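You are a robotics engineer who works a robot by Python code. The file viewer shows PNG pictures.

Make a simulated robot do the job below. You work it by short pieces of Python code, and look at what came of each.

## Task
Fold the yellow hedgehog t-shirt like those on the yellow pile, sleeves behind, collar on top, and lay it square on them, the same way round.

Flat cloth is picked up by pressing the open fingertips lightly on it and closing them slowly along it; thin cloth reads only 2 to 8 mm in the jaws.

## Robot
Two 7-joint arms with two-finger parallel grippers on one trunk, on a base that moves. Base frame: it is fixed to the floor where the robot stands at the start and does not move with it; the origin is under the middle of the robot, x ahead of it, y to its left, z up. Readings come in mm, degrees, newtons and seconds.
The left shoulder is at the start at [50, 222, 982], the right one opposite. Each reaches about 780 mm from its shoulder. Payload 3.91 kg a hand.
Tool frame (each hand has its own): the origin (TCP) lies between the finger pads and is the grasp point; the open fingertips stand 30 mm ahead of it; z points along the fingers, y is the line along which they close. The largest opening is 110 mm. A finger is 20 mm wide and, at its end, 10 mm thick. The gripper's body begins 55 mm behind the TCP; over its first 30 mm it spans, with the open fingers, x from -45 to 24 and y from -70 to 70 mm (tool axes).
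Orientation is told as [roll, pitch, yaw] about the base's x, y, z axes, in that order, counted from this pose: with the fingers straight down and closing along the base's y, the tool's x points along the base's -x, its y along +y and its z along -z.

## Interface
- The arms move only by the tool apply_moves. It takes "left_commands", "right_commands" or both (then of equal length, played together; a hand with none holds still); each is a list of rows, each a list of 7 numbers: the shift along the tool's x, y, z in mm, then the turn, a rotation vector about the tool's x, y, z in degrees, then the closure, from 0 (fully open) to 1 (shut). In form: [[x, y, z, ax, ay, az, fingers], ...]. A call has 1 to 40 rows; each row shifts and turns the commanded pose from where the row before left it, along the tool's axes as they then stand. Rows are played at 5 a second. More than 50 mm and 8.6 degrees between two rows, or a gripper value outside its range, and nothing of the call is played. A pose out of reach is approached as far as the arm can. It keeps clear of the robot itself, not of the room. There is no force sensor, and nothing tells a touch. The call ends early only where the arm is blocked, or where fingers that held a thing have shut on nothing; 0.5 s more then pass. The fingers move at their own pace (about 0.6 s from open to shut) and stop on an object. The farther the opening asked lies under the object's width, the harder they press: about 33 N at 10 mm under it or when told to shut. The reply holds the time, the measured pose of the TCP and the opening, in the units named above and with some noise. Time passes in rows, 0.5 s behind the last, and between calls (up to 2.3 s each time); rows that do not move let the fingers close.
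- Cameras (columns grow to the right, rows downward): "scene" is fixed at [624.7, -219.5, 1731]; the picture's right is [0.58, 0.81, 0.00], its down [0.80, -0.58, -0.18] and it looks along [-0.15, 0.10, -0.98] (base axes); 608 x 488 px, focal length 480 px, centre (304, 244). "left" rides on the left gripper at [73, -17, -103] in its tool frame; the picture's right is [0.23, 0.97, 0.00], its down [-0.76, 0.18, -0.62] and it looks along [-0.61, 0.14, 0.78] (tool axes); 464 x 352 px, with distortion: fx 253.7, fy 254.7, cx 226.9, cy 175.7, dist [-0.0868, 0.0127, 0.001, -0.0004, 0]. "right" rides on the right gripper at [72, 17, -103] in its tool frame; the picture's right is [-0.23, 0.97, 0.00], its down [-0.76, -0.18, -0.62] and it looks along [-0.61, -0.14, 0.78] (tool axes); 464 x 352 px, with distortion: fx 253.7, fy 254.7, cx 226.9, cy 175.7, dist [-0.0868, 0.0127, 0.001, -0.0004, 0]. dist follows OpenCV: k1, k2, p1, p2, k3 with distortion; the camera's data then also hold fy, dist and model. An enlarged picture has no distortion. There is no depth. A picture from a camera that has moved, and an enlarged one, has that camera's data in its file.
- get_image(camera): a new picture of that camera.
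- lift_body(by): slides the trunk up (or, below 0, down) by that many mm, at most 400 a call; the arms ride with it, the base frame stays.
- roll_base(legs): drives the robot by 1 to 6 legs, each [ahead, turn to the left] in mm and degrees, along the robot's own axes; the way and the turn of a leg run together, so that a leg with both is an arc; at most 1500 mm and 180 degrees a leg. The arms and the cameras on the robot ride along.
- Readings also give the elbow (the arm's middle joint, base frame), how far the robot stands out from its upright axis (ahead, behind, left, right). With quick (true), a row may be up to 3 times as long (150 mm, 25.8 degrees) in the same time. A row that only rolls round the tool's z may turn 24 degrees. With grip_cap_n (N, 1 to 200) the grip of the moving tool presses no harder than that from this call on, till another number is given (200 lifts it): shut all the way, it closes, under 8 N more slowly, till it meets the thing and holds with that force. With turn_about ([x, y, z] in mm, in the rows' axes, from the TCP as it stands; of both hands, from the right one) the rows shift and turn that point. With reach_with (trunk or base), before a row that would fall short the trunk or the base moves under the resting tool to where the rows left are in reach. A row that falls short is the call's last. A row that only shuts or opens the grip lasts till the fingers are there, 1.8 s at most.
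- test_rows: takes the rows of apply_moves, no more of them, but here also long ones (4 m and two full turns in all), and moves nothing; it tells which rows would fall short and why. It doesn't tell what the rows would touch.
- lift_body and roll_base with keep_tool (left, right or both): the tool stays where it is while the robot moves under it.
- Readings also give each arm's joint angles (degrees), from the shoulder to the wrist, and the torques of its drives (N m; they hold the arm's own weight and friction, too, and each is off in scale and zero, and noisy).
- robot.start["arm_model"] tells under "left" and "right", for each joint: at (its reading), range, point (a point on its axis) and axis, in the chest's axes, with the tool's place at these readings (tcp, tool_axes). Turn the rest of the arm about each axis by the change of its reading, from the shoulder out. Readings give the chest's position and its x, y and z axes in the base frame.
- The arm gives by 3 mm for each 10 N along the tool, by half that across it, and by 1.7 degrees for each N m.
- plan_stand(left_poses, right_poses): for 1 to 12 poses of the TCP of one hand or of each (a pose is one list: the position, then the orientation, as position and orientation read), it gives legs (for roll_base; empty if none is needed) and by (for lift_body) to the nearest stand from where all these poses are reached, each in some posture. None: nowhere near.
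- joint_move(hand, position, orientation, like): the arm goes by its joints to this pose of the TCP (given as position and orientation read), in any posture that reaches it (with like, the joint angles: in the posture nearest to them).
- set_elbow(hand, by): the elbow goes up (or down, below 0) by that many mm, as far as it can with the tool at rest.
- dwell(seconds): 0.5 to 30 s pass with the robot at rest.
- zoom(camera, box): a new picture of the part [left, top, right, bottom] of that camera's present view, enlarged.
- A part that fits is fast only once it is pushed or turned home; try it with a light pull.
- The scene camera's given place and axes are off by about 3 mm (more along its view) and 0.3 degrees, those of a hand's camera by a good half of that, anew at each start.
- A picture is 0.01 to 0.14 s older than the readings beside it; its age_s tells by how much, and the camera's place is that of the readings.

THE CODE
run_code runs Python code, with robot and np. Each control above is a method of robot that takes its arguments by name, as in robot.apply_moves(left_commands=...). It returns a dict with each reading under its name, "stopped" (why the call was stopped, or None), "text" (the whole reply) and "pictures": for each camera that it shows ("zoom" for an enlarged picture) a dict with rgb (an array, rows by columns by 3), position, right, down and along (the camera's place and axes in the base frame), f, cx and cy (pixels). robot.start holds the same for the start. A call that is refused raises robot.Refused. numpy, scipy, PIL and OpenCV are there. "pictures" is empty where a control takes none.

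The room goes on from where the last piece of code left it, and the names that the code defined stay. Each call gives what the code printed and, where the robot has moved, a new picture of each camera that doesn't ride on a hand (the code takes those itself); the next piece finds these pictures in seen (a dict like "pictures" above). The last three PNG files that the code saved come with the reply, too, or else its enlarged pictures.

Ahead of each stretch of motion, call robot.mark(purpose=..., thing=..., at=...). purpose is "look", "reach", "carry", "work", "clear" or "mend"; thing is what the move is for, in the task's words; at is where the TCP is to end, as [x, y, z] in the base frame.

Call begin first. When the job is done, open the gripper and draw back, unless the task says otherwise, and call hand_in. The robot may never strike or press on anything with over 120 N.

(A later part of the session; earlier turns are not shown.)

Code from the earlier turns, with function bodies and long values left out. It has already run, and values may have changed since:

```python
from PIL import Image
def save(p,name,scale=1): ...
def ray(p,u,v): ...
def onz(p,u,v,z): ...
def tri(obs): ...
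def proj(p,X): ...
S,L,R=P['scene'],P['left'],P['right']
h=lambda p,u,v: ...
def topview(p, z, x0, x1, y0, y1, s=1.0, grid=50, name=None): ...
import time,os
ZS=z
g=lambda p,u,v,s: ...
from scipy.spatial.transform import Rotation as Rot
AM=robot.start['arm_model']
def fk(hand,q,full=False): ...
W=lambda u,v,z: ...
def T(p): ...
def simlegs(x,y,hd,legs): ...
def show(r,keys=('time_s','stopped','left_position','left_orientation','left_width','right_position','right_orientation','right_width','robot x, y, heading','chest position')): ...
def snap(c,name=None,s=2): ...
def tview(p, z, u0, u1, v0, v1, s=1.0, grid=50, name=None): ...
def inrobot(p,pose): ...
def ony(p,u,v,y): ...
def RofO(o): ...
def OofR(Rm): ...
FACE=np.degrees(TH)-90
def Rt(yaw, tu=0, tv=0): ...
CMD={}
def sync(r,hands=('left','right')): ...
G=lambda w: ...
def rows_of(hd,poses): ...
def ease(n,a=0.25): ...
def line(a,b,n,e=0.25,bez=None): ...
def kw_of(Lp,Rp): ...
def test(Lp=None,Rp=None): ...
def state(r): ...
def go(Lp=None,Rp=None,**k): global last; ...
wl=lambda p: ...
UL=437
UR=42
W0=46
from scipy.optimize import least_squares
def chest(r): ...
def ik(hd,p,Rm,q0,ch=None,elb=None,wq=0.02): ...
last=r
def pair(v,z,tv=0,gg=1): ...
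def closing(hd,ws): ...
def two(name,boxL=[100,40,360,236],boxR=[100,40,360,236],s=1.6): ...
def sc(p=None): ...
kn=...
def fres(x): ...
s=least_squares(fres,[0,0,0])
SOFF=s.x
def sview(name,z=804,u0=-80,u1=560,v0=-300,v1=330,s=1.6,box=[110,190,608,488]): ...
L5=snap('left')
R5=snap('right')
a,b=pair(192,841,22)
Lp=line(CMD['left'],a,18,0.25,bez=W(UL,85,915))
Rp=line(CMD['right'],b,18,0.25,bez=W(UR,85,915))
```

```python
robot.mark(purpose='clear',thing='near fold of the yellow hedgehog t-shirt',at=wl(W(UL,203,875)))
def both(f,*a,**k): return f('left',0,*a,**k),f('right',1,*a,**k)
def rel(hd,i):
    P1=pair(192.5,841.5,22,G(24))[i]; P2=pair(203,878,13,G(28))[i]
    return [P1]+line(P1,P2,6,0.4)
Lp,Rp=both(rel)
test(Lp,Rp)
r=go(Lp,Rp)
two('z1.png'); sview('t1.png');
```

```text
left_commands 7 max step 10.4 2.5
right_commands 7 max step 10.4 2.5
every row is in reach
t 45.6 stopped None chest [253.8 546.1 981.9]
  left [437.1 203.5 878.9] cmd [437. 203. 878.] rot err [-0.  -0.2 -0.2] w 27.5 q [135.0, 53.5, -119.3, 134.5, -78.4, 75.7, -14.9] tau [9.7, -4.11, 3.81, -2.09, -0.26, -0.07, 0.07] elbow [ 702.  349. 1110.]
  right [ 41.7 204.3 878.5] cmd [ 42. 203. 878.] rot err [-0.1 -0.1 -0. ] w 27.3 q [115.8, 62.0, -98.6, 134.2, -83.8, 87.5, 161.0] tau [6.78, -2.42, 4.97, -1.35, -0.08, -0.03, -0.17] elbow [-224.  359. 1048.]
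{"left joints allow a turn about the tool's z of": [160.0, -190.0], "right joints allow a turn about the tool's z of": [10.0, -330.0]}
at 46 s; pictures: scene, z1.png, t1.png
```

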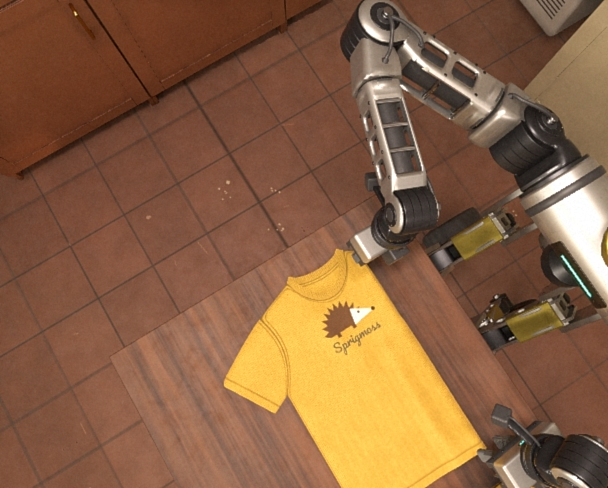

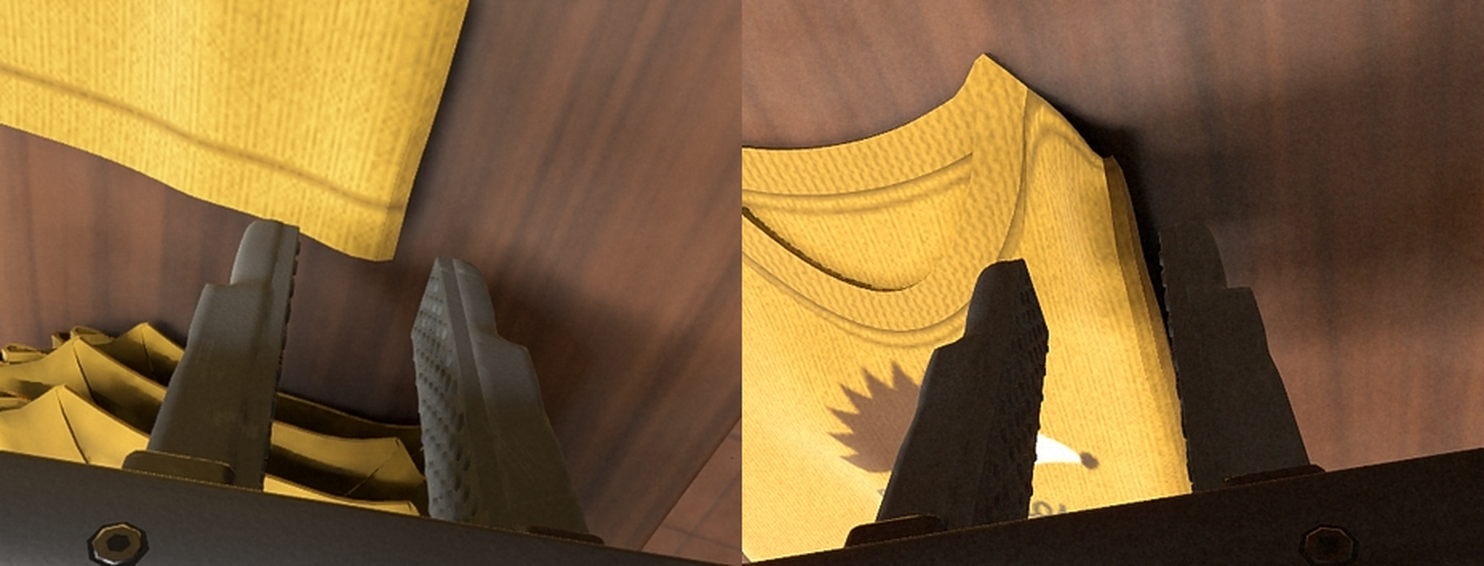

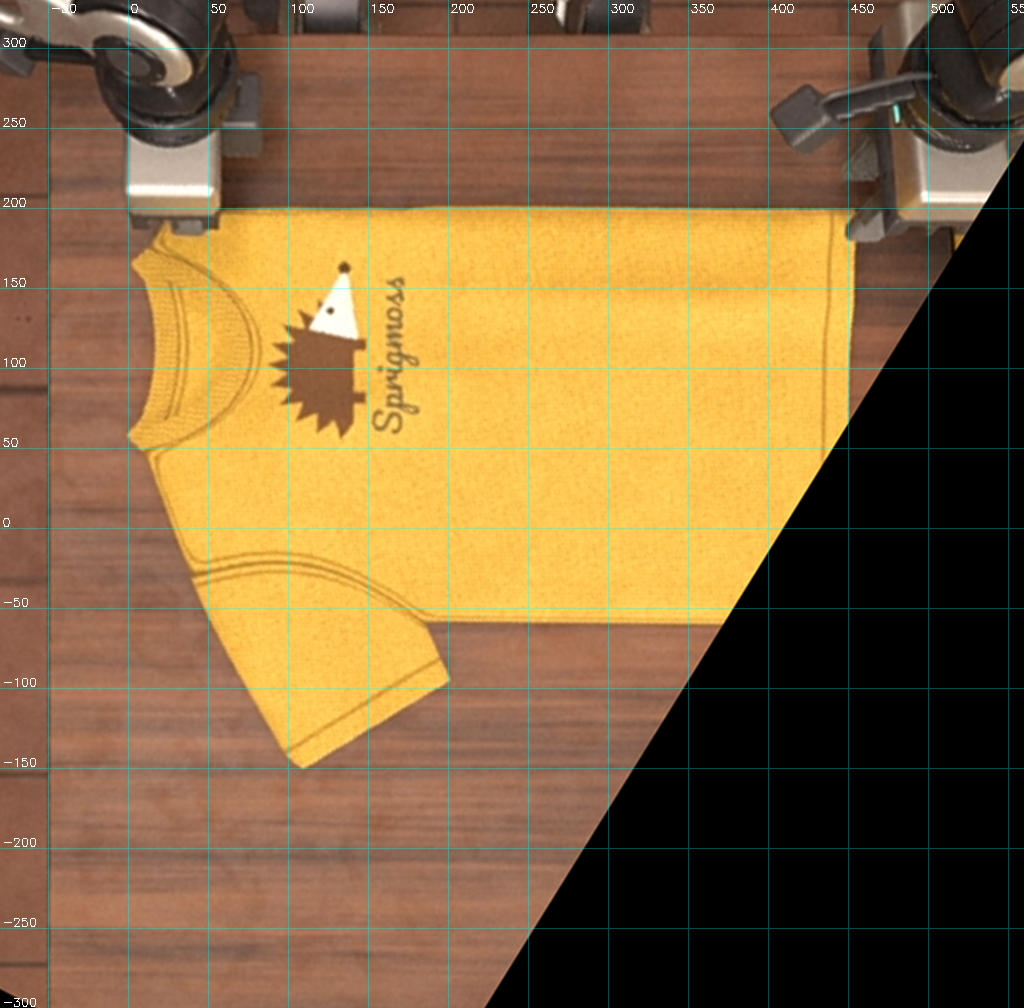

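```python
F2=21.; UL=434.; UR=41.
robot.mark(purpose='reach',thing='far shoulder and hem of the yellow hedgehog t-shirt',at=wl(W(UL,F2,832)))
a,b=pair(F2,846,0,G(W0))
Lp=line(CMD['left'],a,10,0.3,bez=W(UL,70,890)); Rp=line(CMD['right'],b,10,0.3,bez=W(UR,70,890))
r=go(Lp,Rp)
R8=snap('right'); L8=snap('left')
a=tview(R8,804,-30,130,-100,220,3,grid=20); b=tview(L8,804,350,510,-100,220,3,grid=20)
Image.fromarray(np.hstack([a,b])).save('t2.png'); sview('t1.png');
```

```text
t 48.0 stopped None chest [253.8 546.1 982.2]
  left [434.8  21.5 846.5] cmd [434.  21. 846.] rot err [-0.1 -0.2 -0.1] w 43.8 q [113.9, 30.9, -118.2, 79.3, -67.0, 79.7, -48.3] tau [17.96, -2.27, 4.35, -1.4, 0.03, -0.11, 0.03] elbow [ 610.  246. 1081.]
  right [ 41.4  22.  845.9] cmd [ 41.  21. 846.] rot err [-0.1  0.1  0. ] w 45.1 q [104.0, 35.7, -102.2, 78.2, -78.2, 88.5, 130.3] tau [13.91, -0.69, 5.71, -0.41, -0.01, -0.03, -0.08] elbow [-130.  254. 1039.]
{"left joints allow a turn about the tool's z of": [120.0, -230.0], "right joints allow a turn about the tool's z of": [40.0, -300.0]}
at 48 s; pictures: scene, t2.png, t1.png
```

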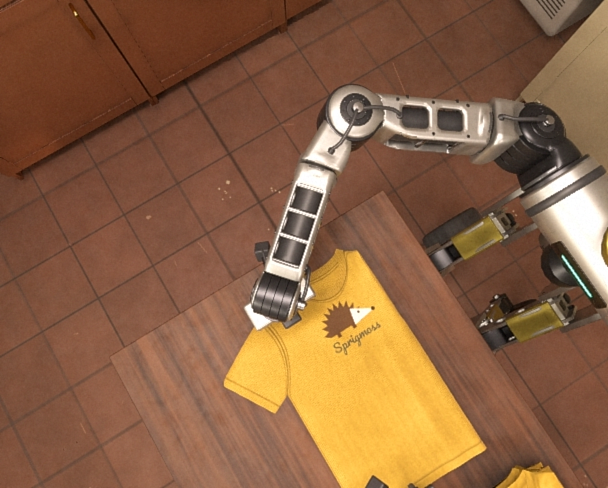

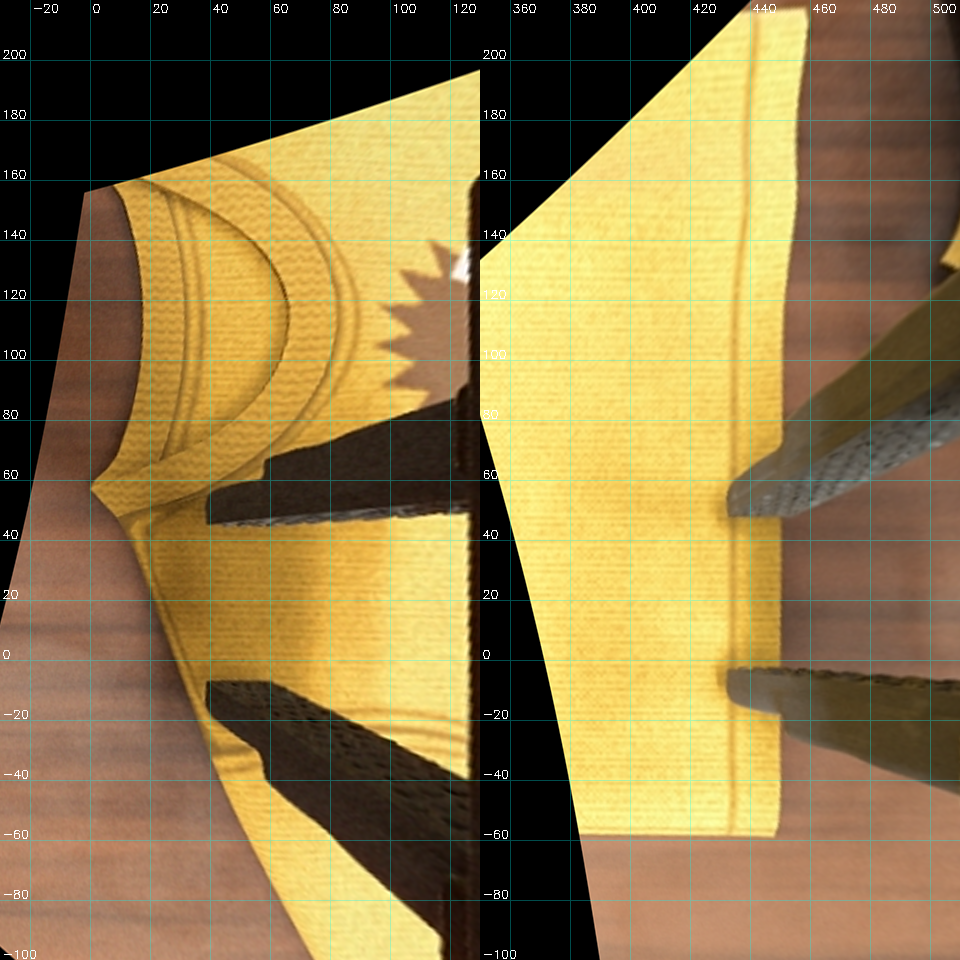

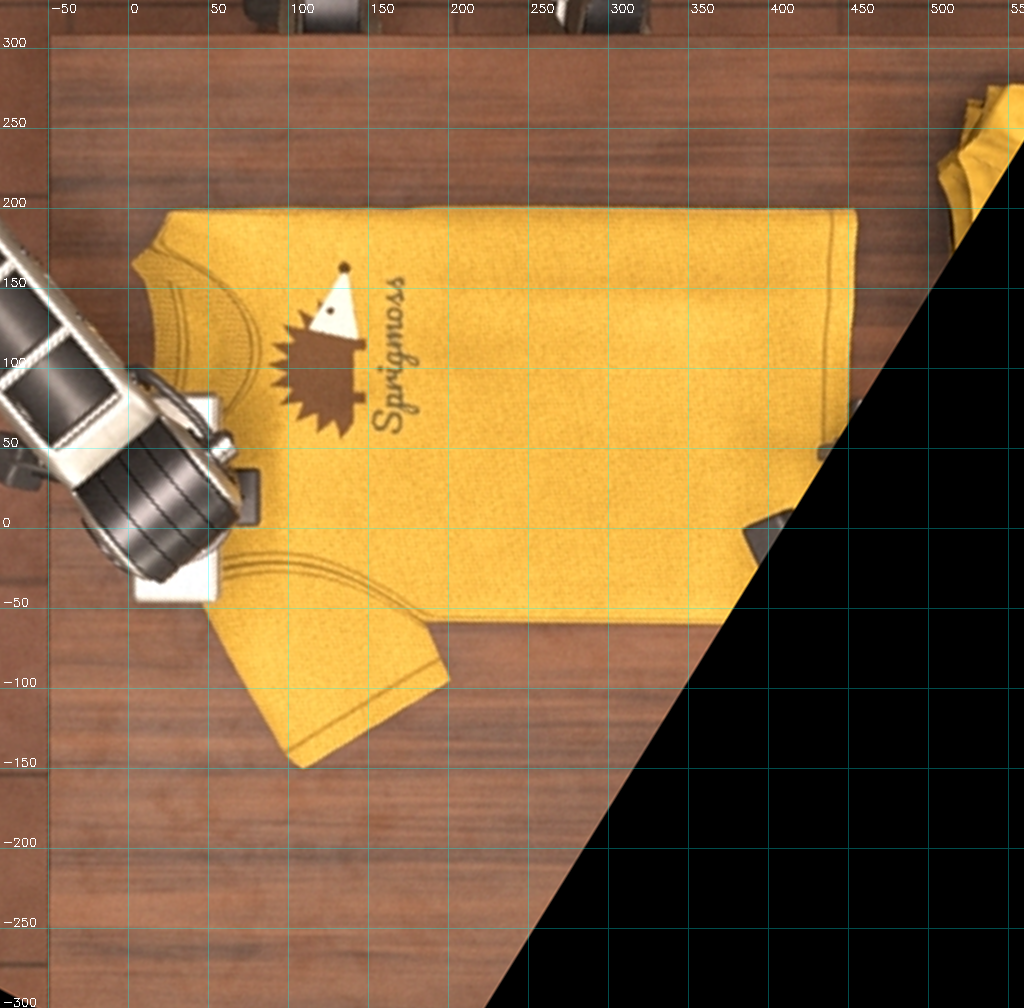

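```python
F2=20.5
robot.mark(purpose='reach',thing='pinch far shoulder and hem of the yellow hedgehog t-shirt',at=wl(W(UL,F2+20,832)))
def pinch(hd,i):
    P0=pair(F2,831,0,G(W0))[i]
    out=line(CMD[hd],P0,4,0.3)+[P0]
    for w in [41,36.5,32,27.5,23,18.5,14]:
        out.append(pair(F2+(45-w)/2+1,831,0,G(w))[i])
    out.append(pair(F2+20,831,0,1)[i]); out.append(pair(F2+20,831,0,1)[i])
    return out
Lp,Rp=both(pinch)
r=go(Lp,Rp)
two('z1.png'); sview('t1.png');
```

```text
t 51.1 stopped None chest [253.8 546.3 982.2]
  left [434.2  41.2 832. ] cmd [434.   40.5 831. ] rot err [-0.3  0.   0.1] w 3.3 q [114.0, 33.8, -118.8, 86.1, -69.0, 77.2, -44.2] tau [15.57, -2.08, 3.96, -1.28, 0.22, 0.19, -0.02] elbow [ 623.  253. 1078.]
  right [ 41.5  40.9 833. ] cmd [ 41.   40.5 831. ] rot err [-0.3  0.4  0. ] w 5.3 q [103.5, 38.8, -102.7, 84.9, -79.7, 86.9, 134.0] tau [11.63, -0.98, 5.08, -0.39, 0.15, 0.26, -0.14] elbow [-143.  262. 1035.]
{"left joints allow a turn about the tool's z of": [130.0, -220.0], "right joints allow a turn about the tool's z of": [40.0, -300.0]}
at 51 s; pictures: scene, z1.png, t1.png
```

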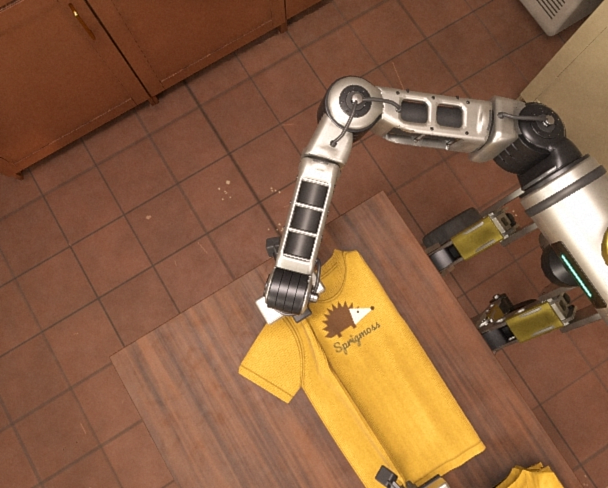

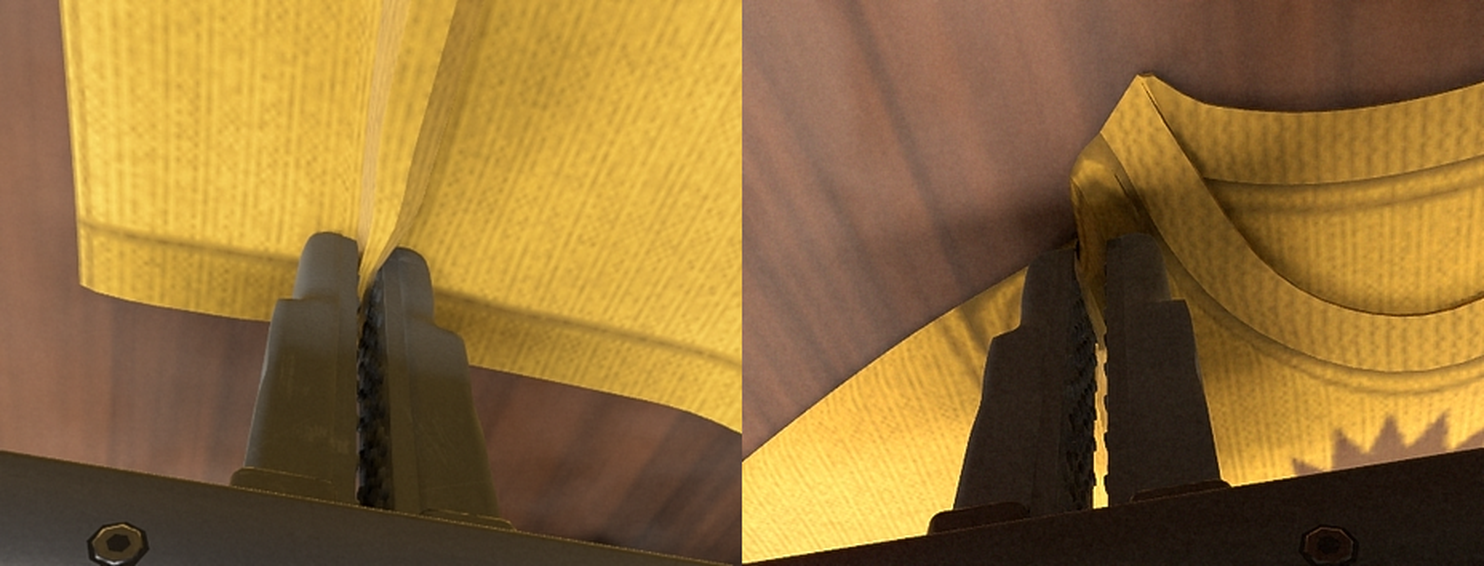

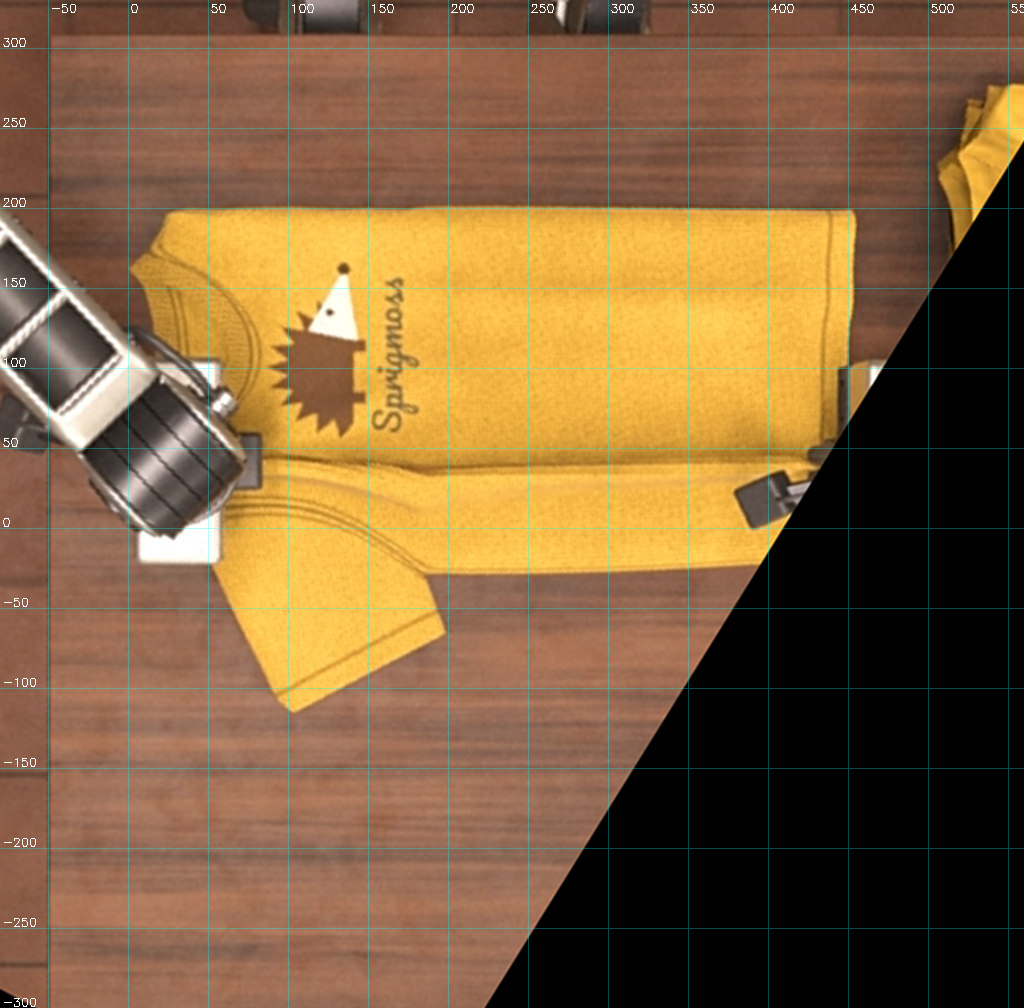

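```python
a,b=pair(202,992)
robot.mark(purpose='work',thing='fold the far side of the yellow hedgehog t-shirt behind',at=wl(a[0]))
Lp=line(CMD['left'],a,15,0.3,bez=W(UL,80,955)); Rp=line(CMD['right'],b,15,0.3,bez=W(UR,80,955))
test(Lp,Rp)
r=go(Lp,Rp)
L9=snap('left'); R9=snap('right'); two('z1.png',[60,0,400,236],[60,0,400,236],1.8); sview('t1.png');
```

```text
left_commands 15 max step 22.7 0.0
right_commands 15 max step 22.7 0.0
every row is in reach
t 54.6 stopped None chest [253.8 546.1 982. ]
  left [434.4 202.5 992.9] cmd [434. 202. 992.] rot err [ 0.1 -0.2  0.1] w 3.3 q [141.1, 47.2, -110.1, 113.1, -52.1, 95.2, -27.8] tau [10.15, -4.23, 3.79, -3.56, 0.08, 0.06, -0.03] elbow [ 679.  350. 1146.]
  right [ 41.3 203.  991.8] cmd [ 41. 202. 992.] rot err [-0.2  0.4  0.1] w 5.3 q [129.5, 52.6, -96.6, 113.0, -58.3, 103.5, 152.0] tau [7.78, -3.62, 4.96, -2.23, 0.12, 0.15, -0.1] elbow [-195.  349. 1105.]
{"left joints allow a turn about the tool's z of": [150.0, -220.0], "right joints allow a turn about the tool's z of": [20.0, -330.0]}
at 55 s; pictures: scene, z1.png, t1.png
```

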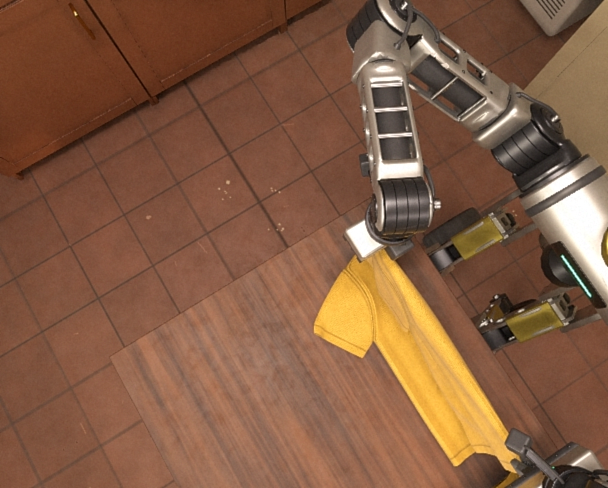

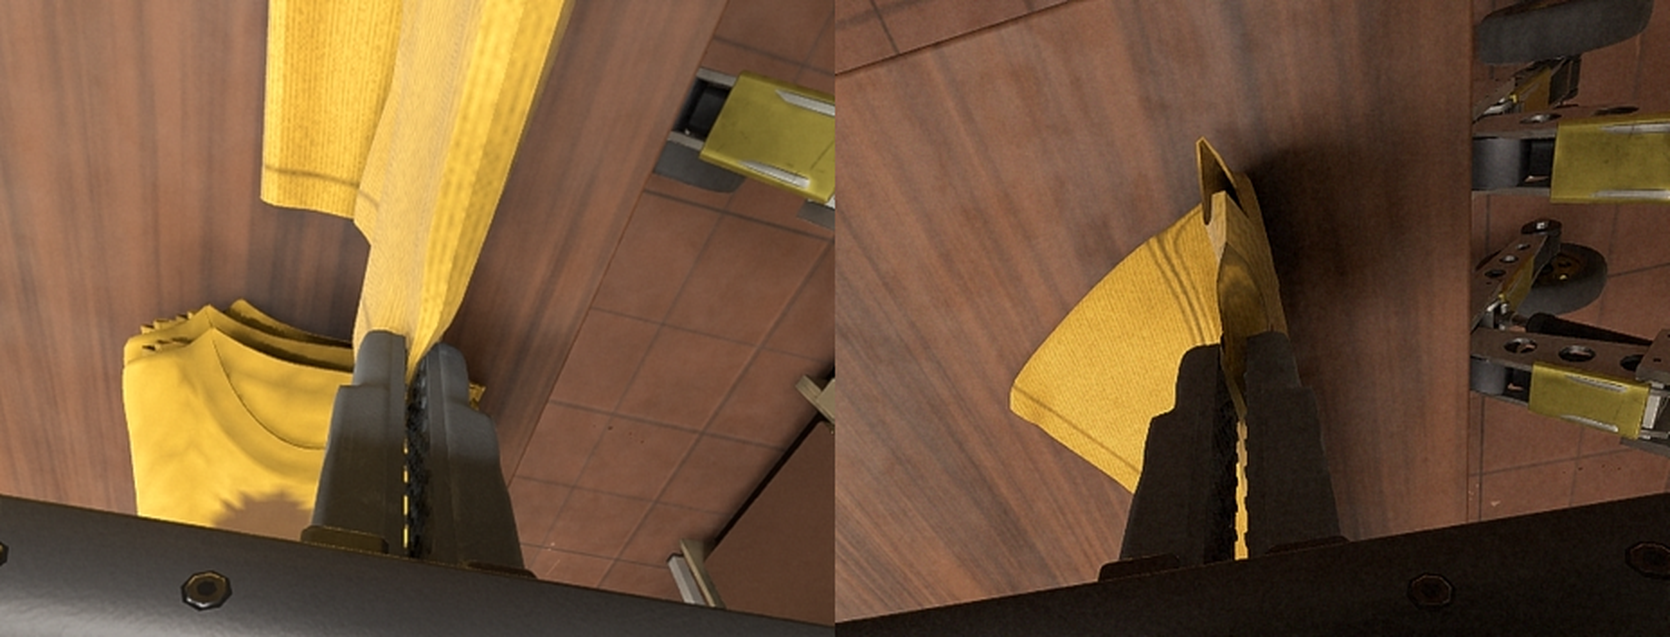

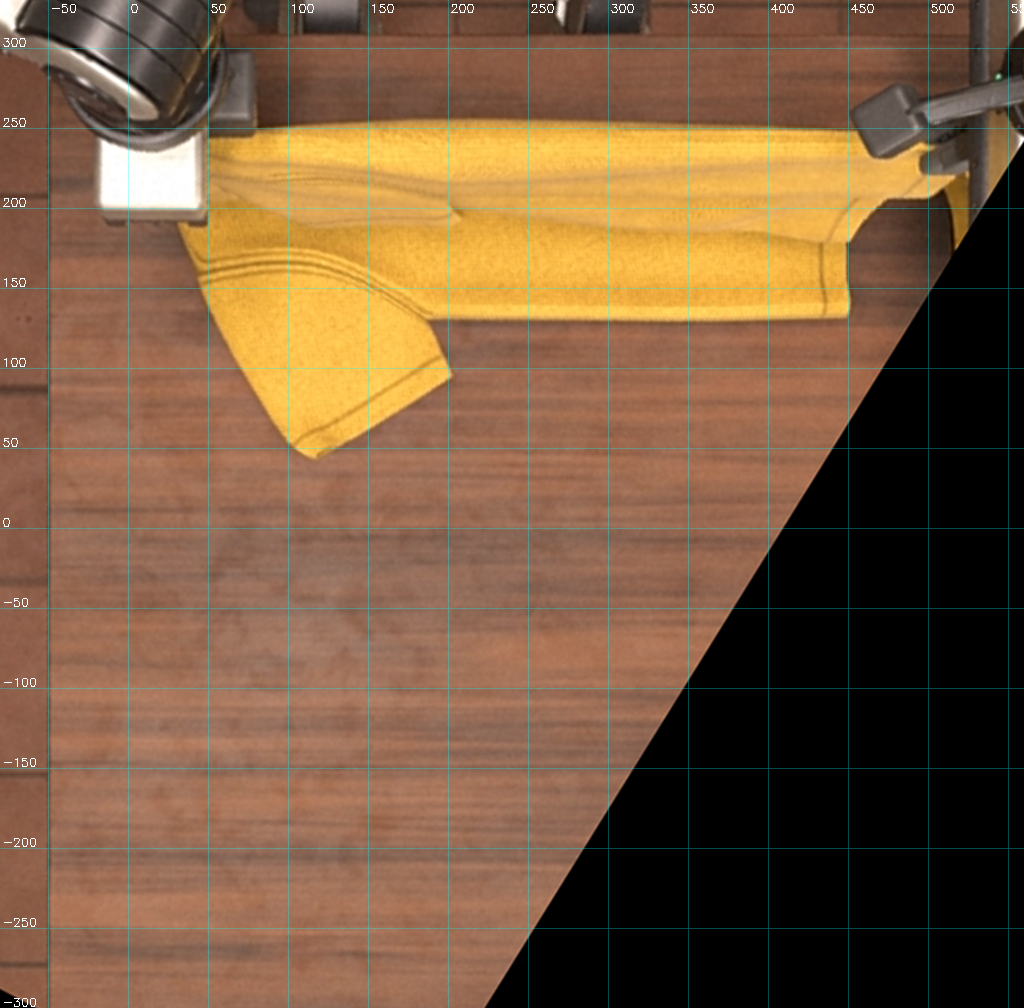

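```python
z=robot.zoom(camera='scene',box=[305,240,435,370])['pictures']['zoom']; save(z,'z1.png',2)
z=robot.zoom(camera='right',box=[150,40,290,170])['pictures']['zoom']; save(z,'z2.png',2)
```

```text
at 55 s; pictures: z1.png, z2.png
```

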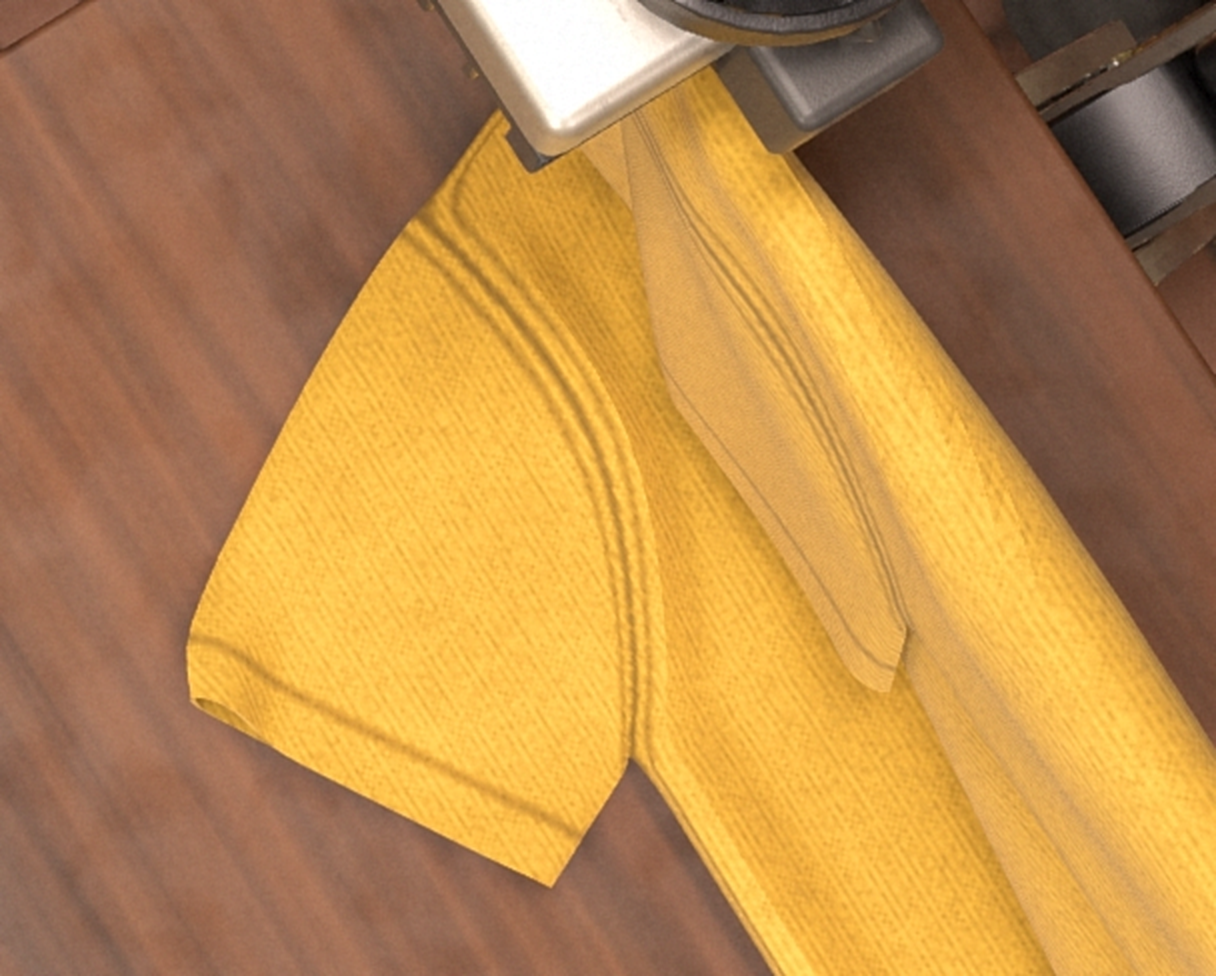

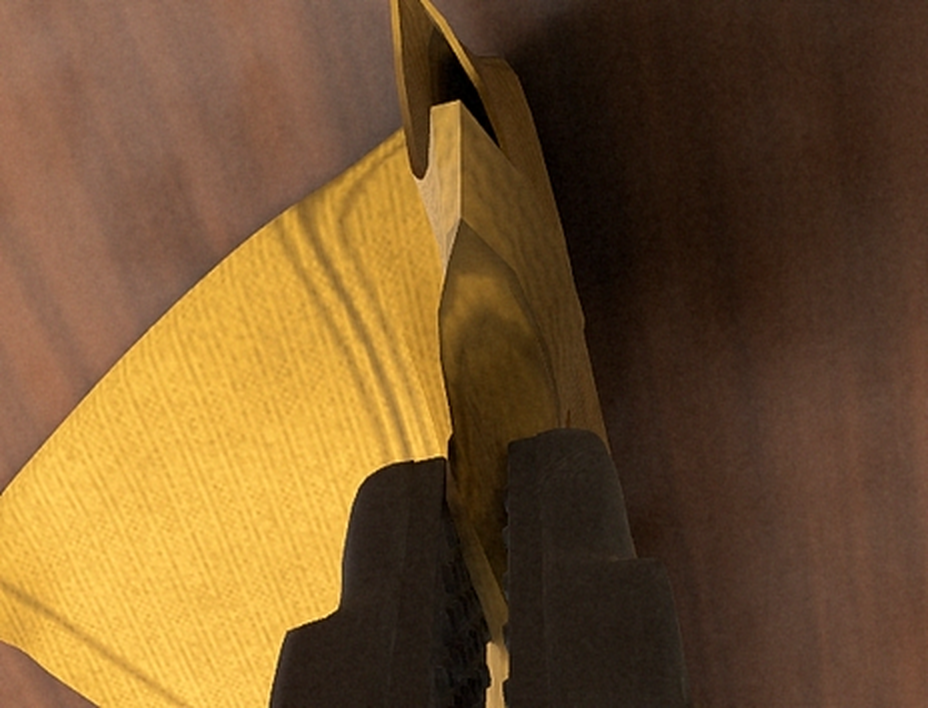

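```python
a,b=pair(29.5,841,-20)
robot.mark(purpose='work',thing='fold the far side of the yellow hedgehog t-shirt behind',at=wl(a[0]))
Lp=line(CMD['left'],a,17,0.25,bez=W(UL,130,922)); Rp=line(CMD['right'],b,17,0.25,bez=W(UR,130,922))
test(Lp,Rp)
r=go(Lp,Rp)
L10=snap('left'); R10=snap('right'); two('z1.png',[60,0,400,236],[60,0,400,236],1.8); sview('t1.png',z=810,v0=-100,s=2);
```

```text
left_commands 17 max step 19.4 1.6
right_commands 17 max step 19.4 1.6
every row is in reach
t 59.1 stopped None chest [253.8 546.1 982.5]
  left [434.8  29.9 841.1] cmd [434.   29.5 841. ] rot err [-0.1  0.2  0.1] w 3.3 q [107.1, 22.0, -118.1, 58.3, -54.6, 98.0, -59.0] tau [19.91, -1.51, 3.58, -1.49, 0.18, 0.19, 0.02] elbow [ 568.  219. 1057.]
  right [ 41.   30.4 841.5] cmd [ 41.   29.5 841. ] rot err [-0.3  0.3  0.1] w 5.3 q [101.5, 25.1, -105.9, 56.9, -65.9, 103.9, 120.0] tau [14.68, -1.23, 4.67, -0.52, 0.16, 0.24, -0.06] elbow [ -81.  227. 1032.]
{"left joints allow a turn about the tool's z of": [110.0, -240.0], "right joints allow a turn about the tool's z of": [50.0, -290.0]}
at 59 s; pictures: scene, z1.png, t1.png
```

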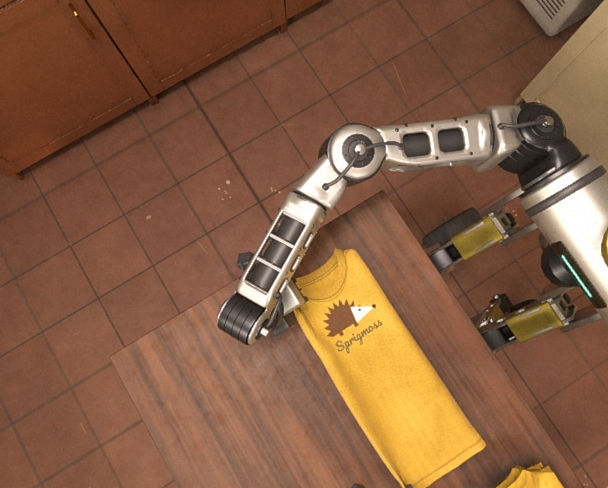

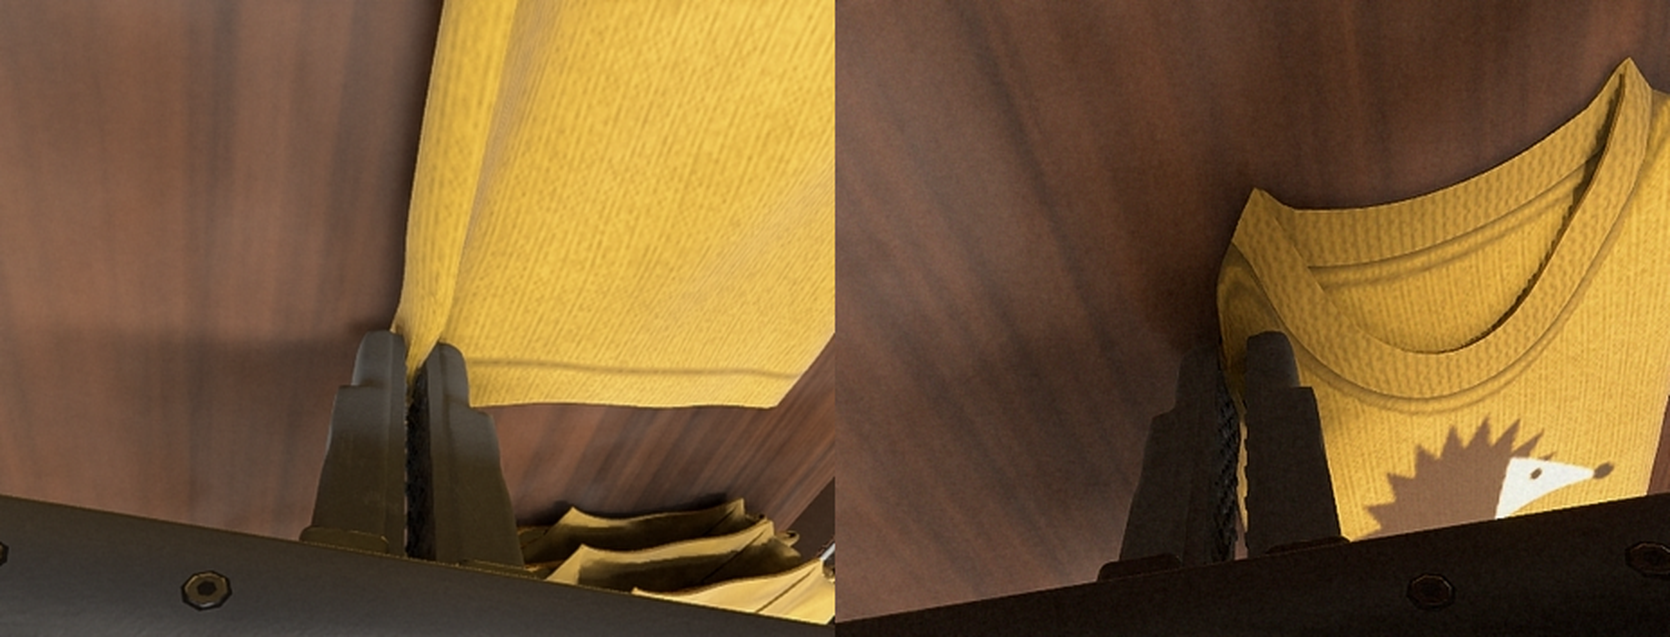

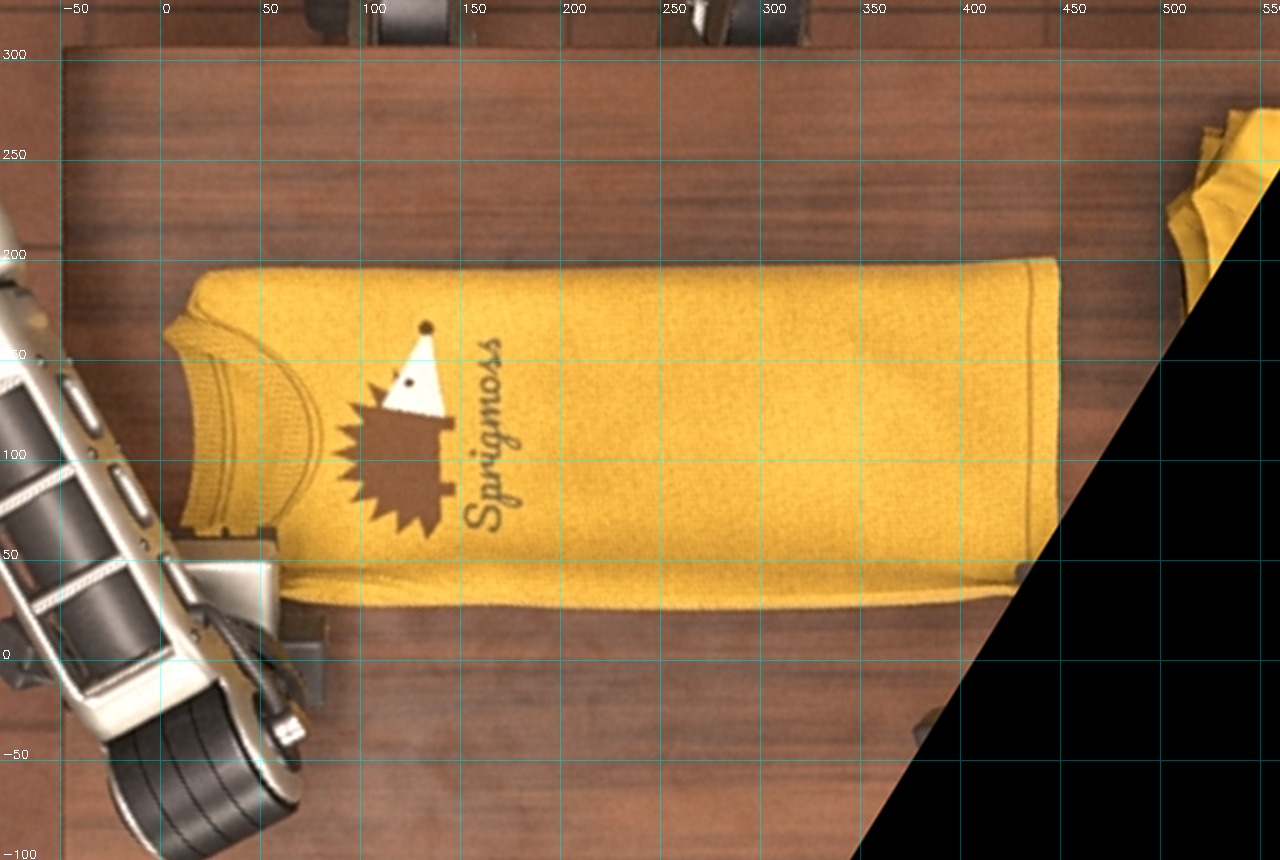

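```python
def rel2(hd,i):
    P1=pair(28,841.5,-20,G(24))[i]; P2=pair(17,878,-12,G(28))[i]
    return [P1]+line(P1,P2,5,0.4)
relL,relR=both(rel2)
UC=233.; VN=176.; VF=44.; W3=68
def p3(u,z,tu=0,gg=1,vn=None,vf=None):
    return (W(u,VN if vn is None else vn,z),Rt(0,tu),gg),(W(u,VF if vf is None else vf,z),Rt(180,tu),gg)
def line2(a,b,n,bez,e=0.25,rotend=0.8):
    w=Rot.from_matrix(a[1].T@b[1]).as_rotvec(); out=[]
    m=int(round(n*rotend)); sr=np.concatenate([ease(m,0.15),np.ones(n-m)])
    for s,q in zip(ease(n,e),sr):
        out.append(((1-s)**2*a[0]+2*s*(1-s)*bez+s*s*b[0],a[1]@Rot.from_rotvec(w*q).as_matrix(),a[2]+(b[2]-a[2])*q))
    return out
a,b=p3(UC,862,0,G(W3))
Lp=relL+line2(relL[-1],a,16,W(380,170,910),rotend=.85); Rp=relR+line2(relR[-1],b,16,W(120,30,910),rotend=.85)
test(Lp,Rp)
seq=[p3(UC,832),p3(202,832),p3(160,880),p3(120,935),p3(120,945)]
print(robot.test_rows(**kw_of(Lp+[s[0] for s in seq],Rp+[s[1] for s in seq]))['text'])
def chest_at(u,v,hd,z):
    return W(u,v,z),Rot.from_euler('z',FACE+hd,degrees=True).as_matrix()
def segd(a,b,c,d):
    A=a+(b-a)*np.linspace(0,1,30)[:,None]; B=c+(d-c)*np.linspace(0,1,30)[:,None]
    return np.linalg.norm(A[:,None]-B[None],axis=2).min()
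def chk(ch,seq,ql,qr,el=None,er=None):
    for A_,B_ in seq:
        ql,e1,pl=ik('left',A_[0],A_[1],ql,ch,elb=el); qr,e2,pr=ik('right',B_[0],B_[1],qr,ch,elb=er)
        print(T(A_[0]).round(),ql.round(),round(e1,1),qr.round(),round(e2,1),'Lwrist-Rfore',round(segd(pl[5],pl[5],pr[3],pr[5])),'fore-fore',round(segd(pl[3],pl[5],pr[3],pr[5])))
ql=np.array([110,10,-110,90,-60,80,-110.]); qr=np.array([100,25,-100,60,-70,90,60.])
chk(chest(last),seq,ql,qr,110,70)
```

```text
left_commands 22 max step 23.9 7.6
right_commands 22 max step 18.6 7.6
every row is in reach
every row is in reach
[233. 176. 832.] [ 113.   11. -107.  102.  -70.   74.  -95.] 0.0 [ 105.    9. -105.   71.  -72.   83.   58.] 0.0 Lwrist-Rfore 108 fore-fore 108
[202. 176. 832.] [ 113.    5. -106.   96.  -68.   74.  -94.] 0.0 [ 105.   15. -105.   76.  -73.   83.   57.] 0.0 Lwrist-Rfore 106 fore-fore 106
[160. 176. 880.] [112.  -1. -98.  86. -67.  84. -95.] 0.0 [105.  22. -96.  78. -77.  93.  55.] 0.0 Lwrist-Rfore 103 fore-fore 103
[120. 176. 935.] [112. -10. -88.  72. -69.  95. -96.] 0.0 [104.  26. -85.  76. -80. 104.  51.] 0.0 Lwrist-Rfore 100 fore-fore 100
[120. 176. 945.] [112. -10. -86.  71. -69.  97. -96.] 0.0 [104.  26. -83.  75. -81. 106.  51.] 0.0 Lwrist-Rfore 100 fore-fore 100
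at 59 s; pictures: scene
```

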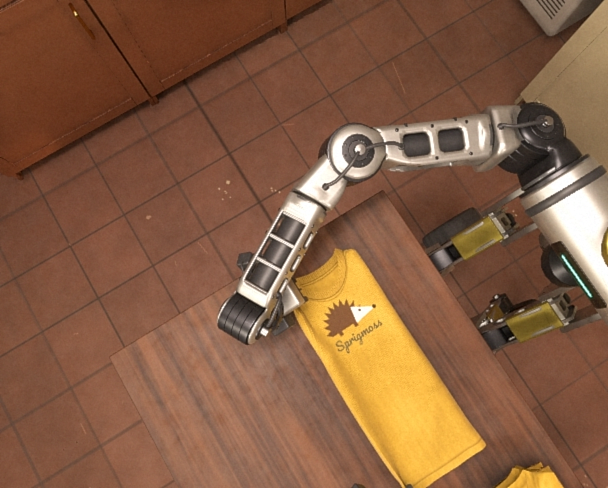

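```python
VN=179.; VF=42.
PV=176.5; dv=PV-110.5
seqP=[p3(u,z,t,1,VN+dv,VF+dv) for u,z,t in [(470,1112,0),(480,1090,0),(600,995,15),(712,905,45),(745,935,45),(760,990,35)]]
for st in [(590,540,25,1150),(600,520,20,1150),(570,520,28,1130),(610,500,12,1150)]:
    print(st); chk(chest_at(*st),seqP,np.array([112,-5,-88,72,-69,95,-110.]),np.array([104,26,-85,76,-80,104,40.]),80,60)
```

```text
(590, 540, 25, 1150)
[ 470.  245. 1112.] [ 129.  -21.  -88.   81.  -53.   76. -104.] 30.4 [119.  70. -92. 118. -68. 107.  77.] 0.0 Lwrist-Rfore 157 fore-fore 157
[ 480.  245. 1090.] [ 124.  -21.  -88.   83.  -58.   78. -102.] 25.4 [120.  69. -97. 120. -70. 103.  78.] 0.0 Lwrist-Rfore 151 fore-fore 151
[600. 245. 995.] [ 106.    1.  -98.  107.  -73.   64. -103.] 0.0 [ 105.   37. -103.  107.  -79.   98.   93.] 0.0 Lwrist-Rfore 137 fore-fore 137
[712. 245. 905.] [ 104.   26. -129.  112.  -32.   28. -170.] 0.7 [ 102.  -17. -145.   56.  -50.   98.   77.] 0.3 Lwrist-Rfore 132 fore-fore 132
[745. 245. 935.] [ 107.   33. -127.  112.  -32.   35. -170.] 0.4 [ 101.  -21. -143.   44.  -51.  106.   73.] 0.7 Lwrist-Rfore 129 fore-fore 129
[760. 245. 990.] [ 111.   37. -115.  115.  -49.   49. -148.] 0.0 [ 104.  -11. -120.   52.  -64.  109.   79.] 0.0 Lwrist-Rfore 133 fore-fore 133
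(600, 520, 20, 1150)
[ 470.  245. 1112.] [128. -21. -87.  82. -53.  80. -98.] 19.2 [114.  65. -86. 119. -68. 107.  78.] 0.0 Lwrist-Rfore 145 fore-fore 145
[ 480.  245. 1090.] [123. -21. -87.  84. -59.  81. -95.] 14.4 [114.  64. -91. 121. -70. 103.  78.] 0.0 Lwrist-Rfore 141 fore-fore 141
[600. 245. 995.] [106.   5. -97. 114. -76.  64. -94.] 0.0 [ 104.   32. -101.  108.  -79.   98.   94.] 0.0 Lwrist-Rfore 137 fore-fore 137
[712. 245. 905.] [ 109.   30. -136.  121.  -30.   19. -170.] 0.2 [ 102.  -21. -142.   56.  -52.   99.   78.] 0.4 Lwrist-Rfore 132 fore-fore 132
[745. 245. 935.] [ 113.   38. -134.  122.  -33.   28. -168.] 0.0 [  96.  -21. -126.   45.  -66.  112.   78.] 1.6 Lwrist-Rfore 132 fore-fore 132
[760. 245. 990.] [ 113.   45. -117.  125.  -55.   46. -140.] 0.0 [ 104.  -16. -118.   52.  -65.  110.   80.] 0.0 Lwrist-Rfore 134 fore-fore 134
(570, 520, 28, 1130)
[ 470.  245. 1112.] [ 135.  -21.  -87.   82.  -47.   79. -107.] 19.9 [118.  70. -85. 121. -64. 111.  85.] 0.0 Lwrist-Rfore 150 fore-fore 150
[ 480.  245. 1090.] [ 129.  -21.  -86.   84.  -53.   80. -104.] 15.6 [119.  69. -90. 123. -66. 107.  85.] 0.0 Lwrist-Rfore 145 fore-fore 145
[600. 245. 995.] [ 106.    4.  -93.  111.  -72.   68. -104.] 0.0 [105.  38. -98. 110. -76. 102.  99.] 0.0 Lwrist-Rfore 137 fore-fore 137
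[712. 245. 905.] [ 106.   29. -128.  114.  -32.   32. -170.] 0.4 [ 105.  -14. -141.   59.  -50.  101.   81.] 0.1 Lwrist-Rfore 134 fore-fore 134
[745. 245. 935.] [ 109.   36. -125.  114.  -33.   40. -170.] 0.2 [ 105.  -21. -144.   47.  -45.  107.   76.] 0.1 Lwrist-Rfore 131 fore-fore 131
[760. 245. 990.] [ 111.   39. -112.  116.  -48.   54. -149.] 0.0 [ 105.   -9. -115.   54.  -65.  113.   84.] 0.1 Lwrist-Rfore 135 fore-fore 135
(610, 500, 12, 1150)
[ 470.  245. 1112.] [119. -21. -81.  83. -63.  91. -86.] 4.1 [108.  56. -80. 117. -69. 107.  77.] 0.0 Lwrist-Rfore 133 fore-fore 133
[ 480.  245. 1090.] [110. -21. -78.  86. -71.  95. -82.] 1.2 [108.  55. -84. 119. -71. 103.  78.] 0.0 Lwrist-Rfore 133 fore-fore 133
[600. 245. 995.] [106.  11. -96. 123. -80.  64. -82.] 0.0 [103.  23. -99. 105. -79.  98.  92.] 0.0 Lwrist-Rfore 137 fore-fore 137
[712. 245. 905.] [ 112.   39. -142.  132.  -50.   11. -151.] 0.1 [  91.  -21. -119.   53.  -77.  112.   82.] 2.4 Lwrist-Rfore 134 fore-fore 134
[745. 245. 935.] [ 118.   49. -141.  133.  -47.   22. -156.] 0.0 [  93.  -21. -112.   53.  -79.  113.   82.] 20.1 Lwrist-Rfore 135 fore-fore 135
[760. 245. 990.] [ 120.   56. -124.  136.  -62.   43. -130.] 0.0 [ 100.  -21. -107.   52.  -75.  113.   81.] 6.8 Lwrist-Rfore 134 fore-fore 134
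at 59 s; pictures: none, as the robot has not moved
```

```python
def ikm(hd,p,Rm,q0,ch):
    # posture with the best distance to the joint limits
    c,Ac=ch; pl=Ac.T@(p-c); Rl=Ac.T@Rm; rg=np.array(AM[hd]['range'])
    def f(q):
        t,A=fk(hd,q); m=np.minimum(q-rg[:,0],rg[:,1]-q)
        return np.concatenate([t-pl,Rot.from_matrix(A@Rl.T).as_rotvec(degrees=True)*3,0.3*np.exp(-m/8)])
    s=least_squares(f,q0,xtol=1e-3,ftol=1e-3,max_nfev=25); q=s.x
    m=np.minimum(q-rg[:,0],rg[:,1]-q); m[3]=min(m[3],(q[3]-15)/1.5)
    return q,(m.min() if np.linalg.norm(s.fun[:6])<1.5 else -50),int(m.argmin())+1
t0=time.time()
key=[p3(u,z,t,1,VN+dv,VF+dv) for u,z,t in [(488,1100,0),(708,905,33),(730,950,30)]]
res=[]
for ur in (540,570,600):
  for vr in (490,530):
    for hd_ in (15,25,35):
      for zc in (1120,1200):
        ch=chest_at(ur,vr,hd_,zc); ms=[]
        for k,(A_,B_) in enumerate(key):
            ql,m1,j1=ikm('left',A_[0],A_[1],np.array([[120,-10,-88,85,-55,80,-104.],[104,26,-120,112,-45,38,-150.],[104,26,-120,112,-45,38,-150.]][k]),ch)
            ms.append((round(m1),'L',k,j1))
            if k>0:
                qr,m2,j2=ikm('right',B_[0],B_[1],np.array([102,-5,-125,60,-60,98,77.]),ch); ms.append((round(m2),'R',k,j2))
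        res.append((min(ms)[0],(ur,vr,hd_,zc),ms))
res.sort(key=lambda x:-x[0])
for x in res[:10]: print(x)
print(time.time()-t0)
```

```text
(9, (540, 490, 25, 1120), [(9, 'L', 0, 2), (18, 'L', 1, 4), (13, 'R', 1, 2), (18, 'L', 2, 4), (11, 'R', 2, 2)])
(7, (540, 530, 25, 1120), [(7, 'L', 0, 2), (27, 'L', 1, 4), (13, 'R', 1, 2), (27, 'L', 2, 4), (10, 'R', 2, 2)])
(6, (540, 490, 25, 1200), [(6, 'L', 0, 2), (24, 'L', 1, 4), (13, 'R', 1, 2), (20, 'L', 2, 4), (12, 'R', 2, 2)])
(5, (540, 530, 25, 1200), [(5, 'L', 0, 2), (32, 'L', 1, 7), (12, 'R', 1, 2), (29, 'L', 2, 4), (11, 'R', 2, 2)])
(5, (570, 490, 15, 1120), [(11, 'L', 0, 2), (9, 'L', 1, 4), (7, 'R', 1, 2), (8, 'L', 2, 4), (5, 'R', 2, 2)])
(5, (570, 490, 15, 1200), [(8, 'L', 0, 2), (15, 'L', 1, 4), (6, 'R', 1, 2), (11, 'L', 2, 4), (5, 'R', 2, 2)])
(5, (600, 490, 15, 1120), [(5, 'L', 0, 2), (9, 'L', 1, 4), (12, 'R', 1, 2), (8, 'L', 2, 4), (10, 'R', 2, 2)])
(4, (570, 490, 25, 1120), [(4, 'L', 0, 2), (18, 'L', 1, 4), (18, 'R', 1, 2), (17, 'L', 2, 4), (16, 'R', 2, 2)])
(4, (600, 530, 15, 1120), [(4, 'L', 0, 2), (18, 'L', 1, 4), (11, 'R', 1, 2), (16, 'L', 2, 4), (9, 'R', 2, 2)])
(3, (570, 530, 15, 1120), [(10, 'L', 0, 2), (18, 'L', 1, 4), (6, 'R', 1, 2), (17, 'L', 2, 4), (3, 'R', 2, 2)])
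5.767217397689819
at 59 s; pictures: none, as the robot has not moved
```

```python
robot.mark(purpose='clear',thing='far fold of the yellow hedgehog t-shirt',at=wl(relL[-1][0]))
r=go(relL,relR)
sview('t1.png',z=810,v0=-50,v1=250,u1=500,s=2.2)
L11=snap('left'); R11=snap('right'); two('z1.png',[60,0,400,236],[60,0,400,236],1.8);
```

```text
t 60.6 stopped None chest [253.8 546.2 982.5]
  left [434.6  17.5 878.6] cmd [434.  17. 878.] rot err [ 0.1 -0.   0. ] w 27.3 q [112.1, 23.5, -116.8, 61.4, -57.4, 95.4, -57.3] tau [19.57, -2.0, 4.01, -2.11, 0.35, 0.2, -0.04] elbow [ 575.  230. 1080.]
  right [ 41.1  18.4 878.9] cmd [ 41.  17. 878.] rot err [-0.5  0.1  0.2] w 27.3 q [106.2, 27.3, -104.4, 60.9, -68.2, 101.0, 121.8] tau [14.42, -0.79, 4.91, -0.82, 0.14, 0.16, -0.08] elbow [ -91.  237. 1054.]
{"left joints allow a turn about the tool's z of": [120.0, -240.0], "right joints allow a turn about the tool's z of": [50.0, -290.0]}
at 61 s; pictures: scene, t1.png, z1.png
```

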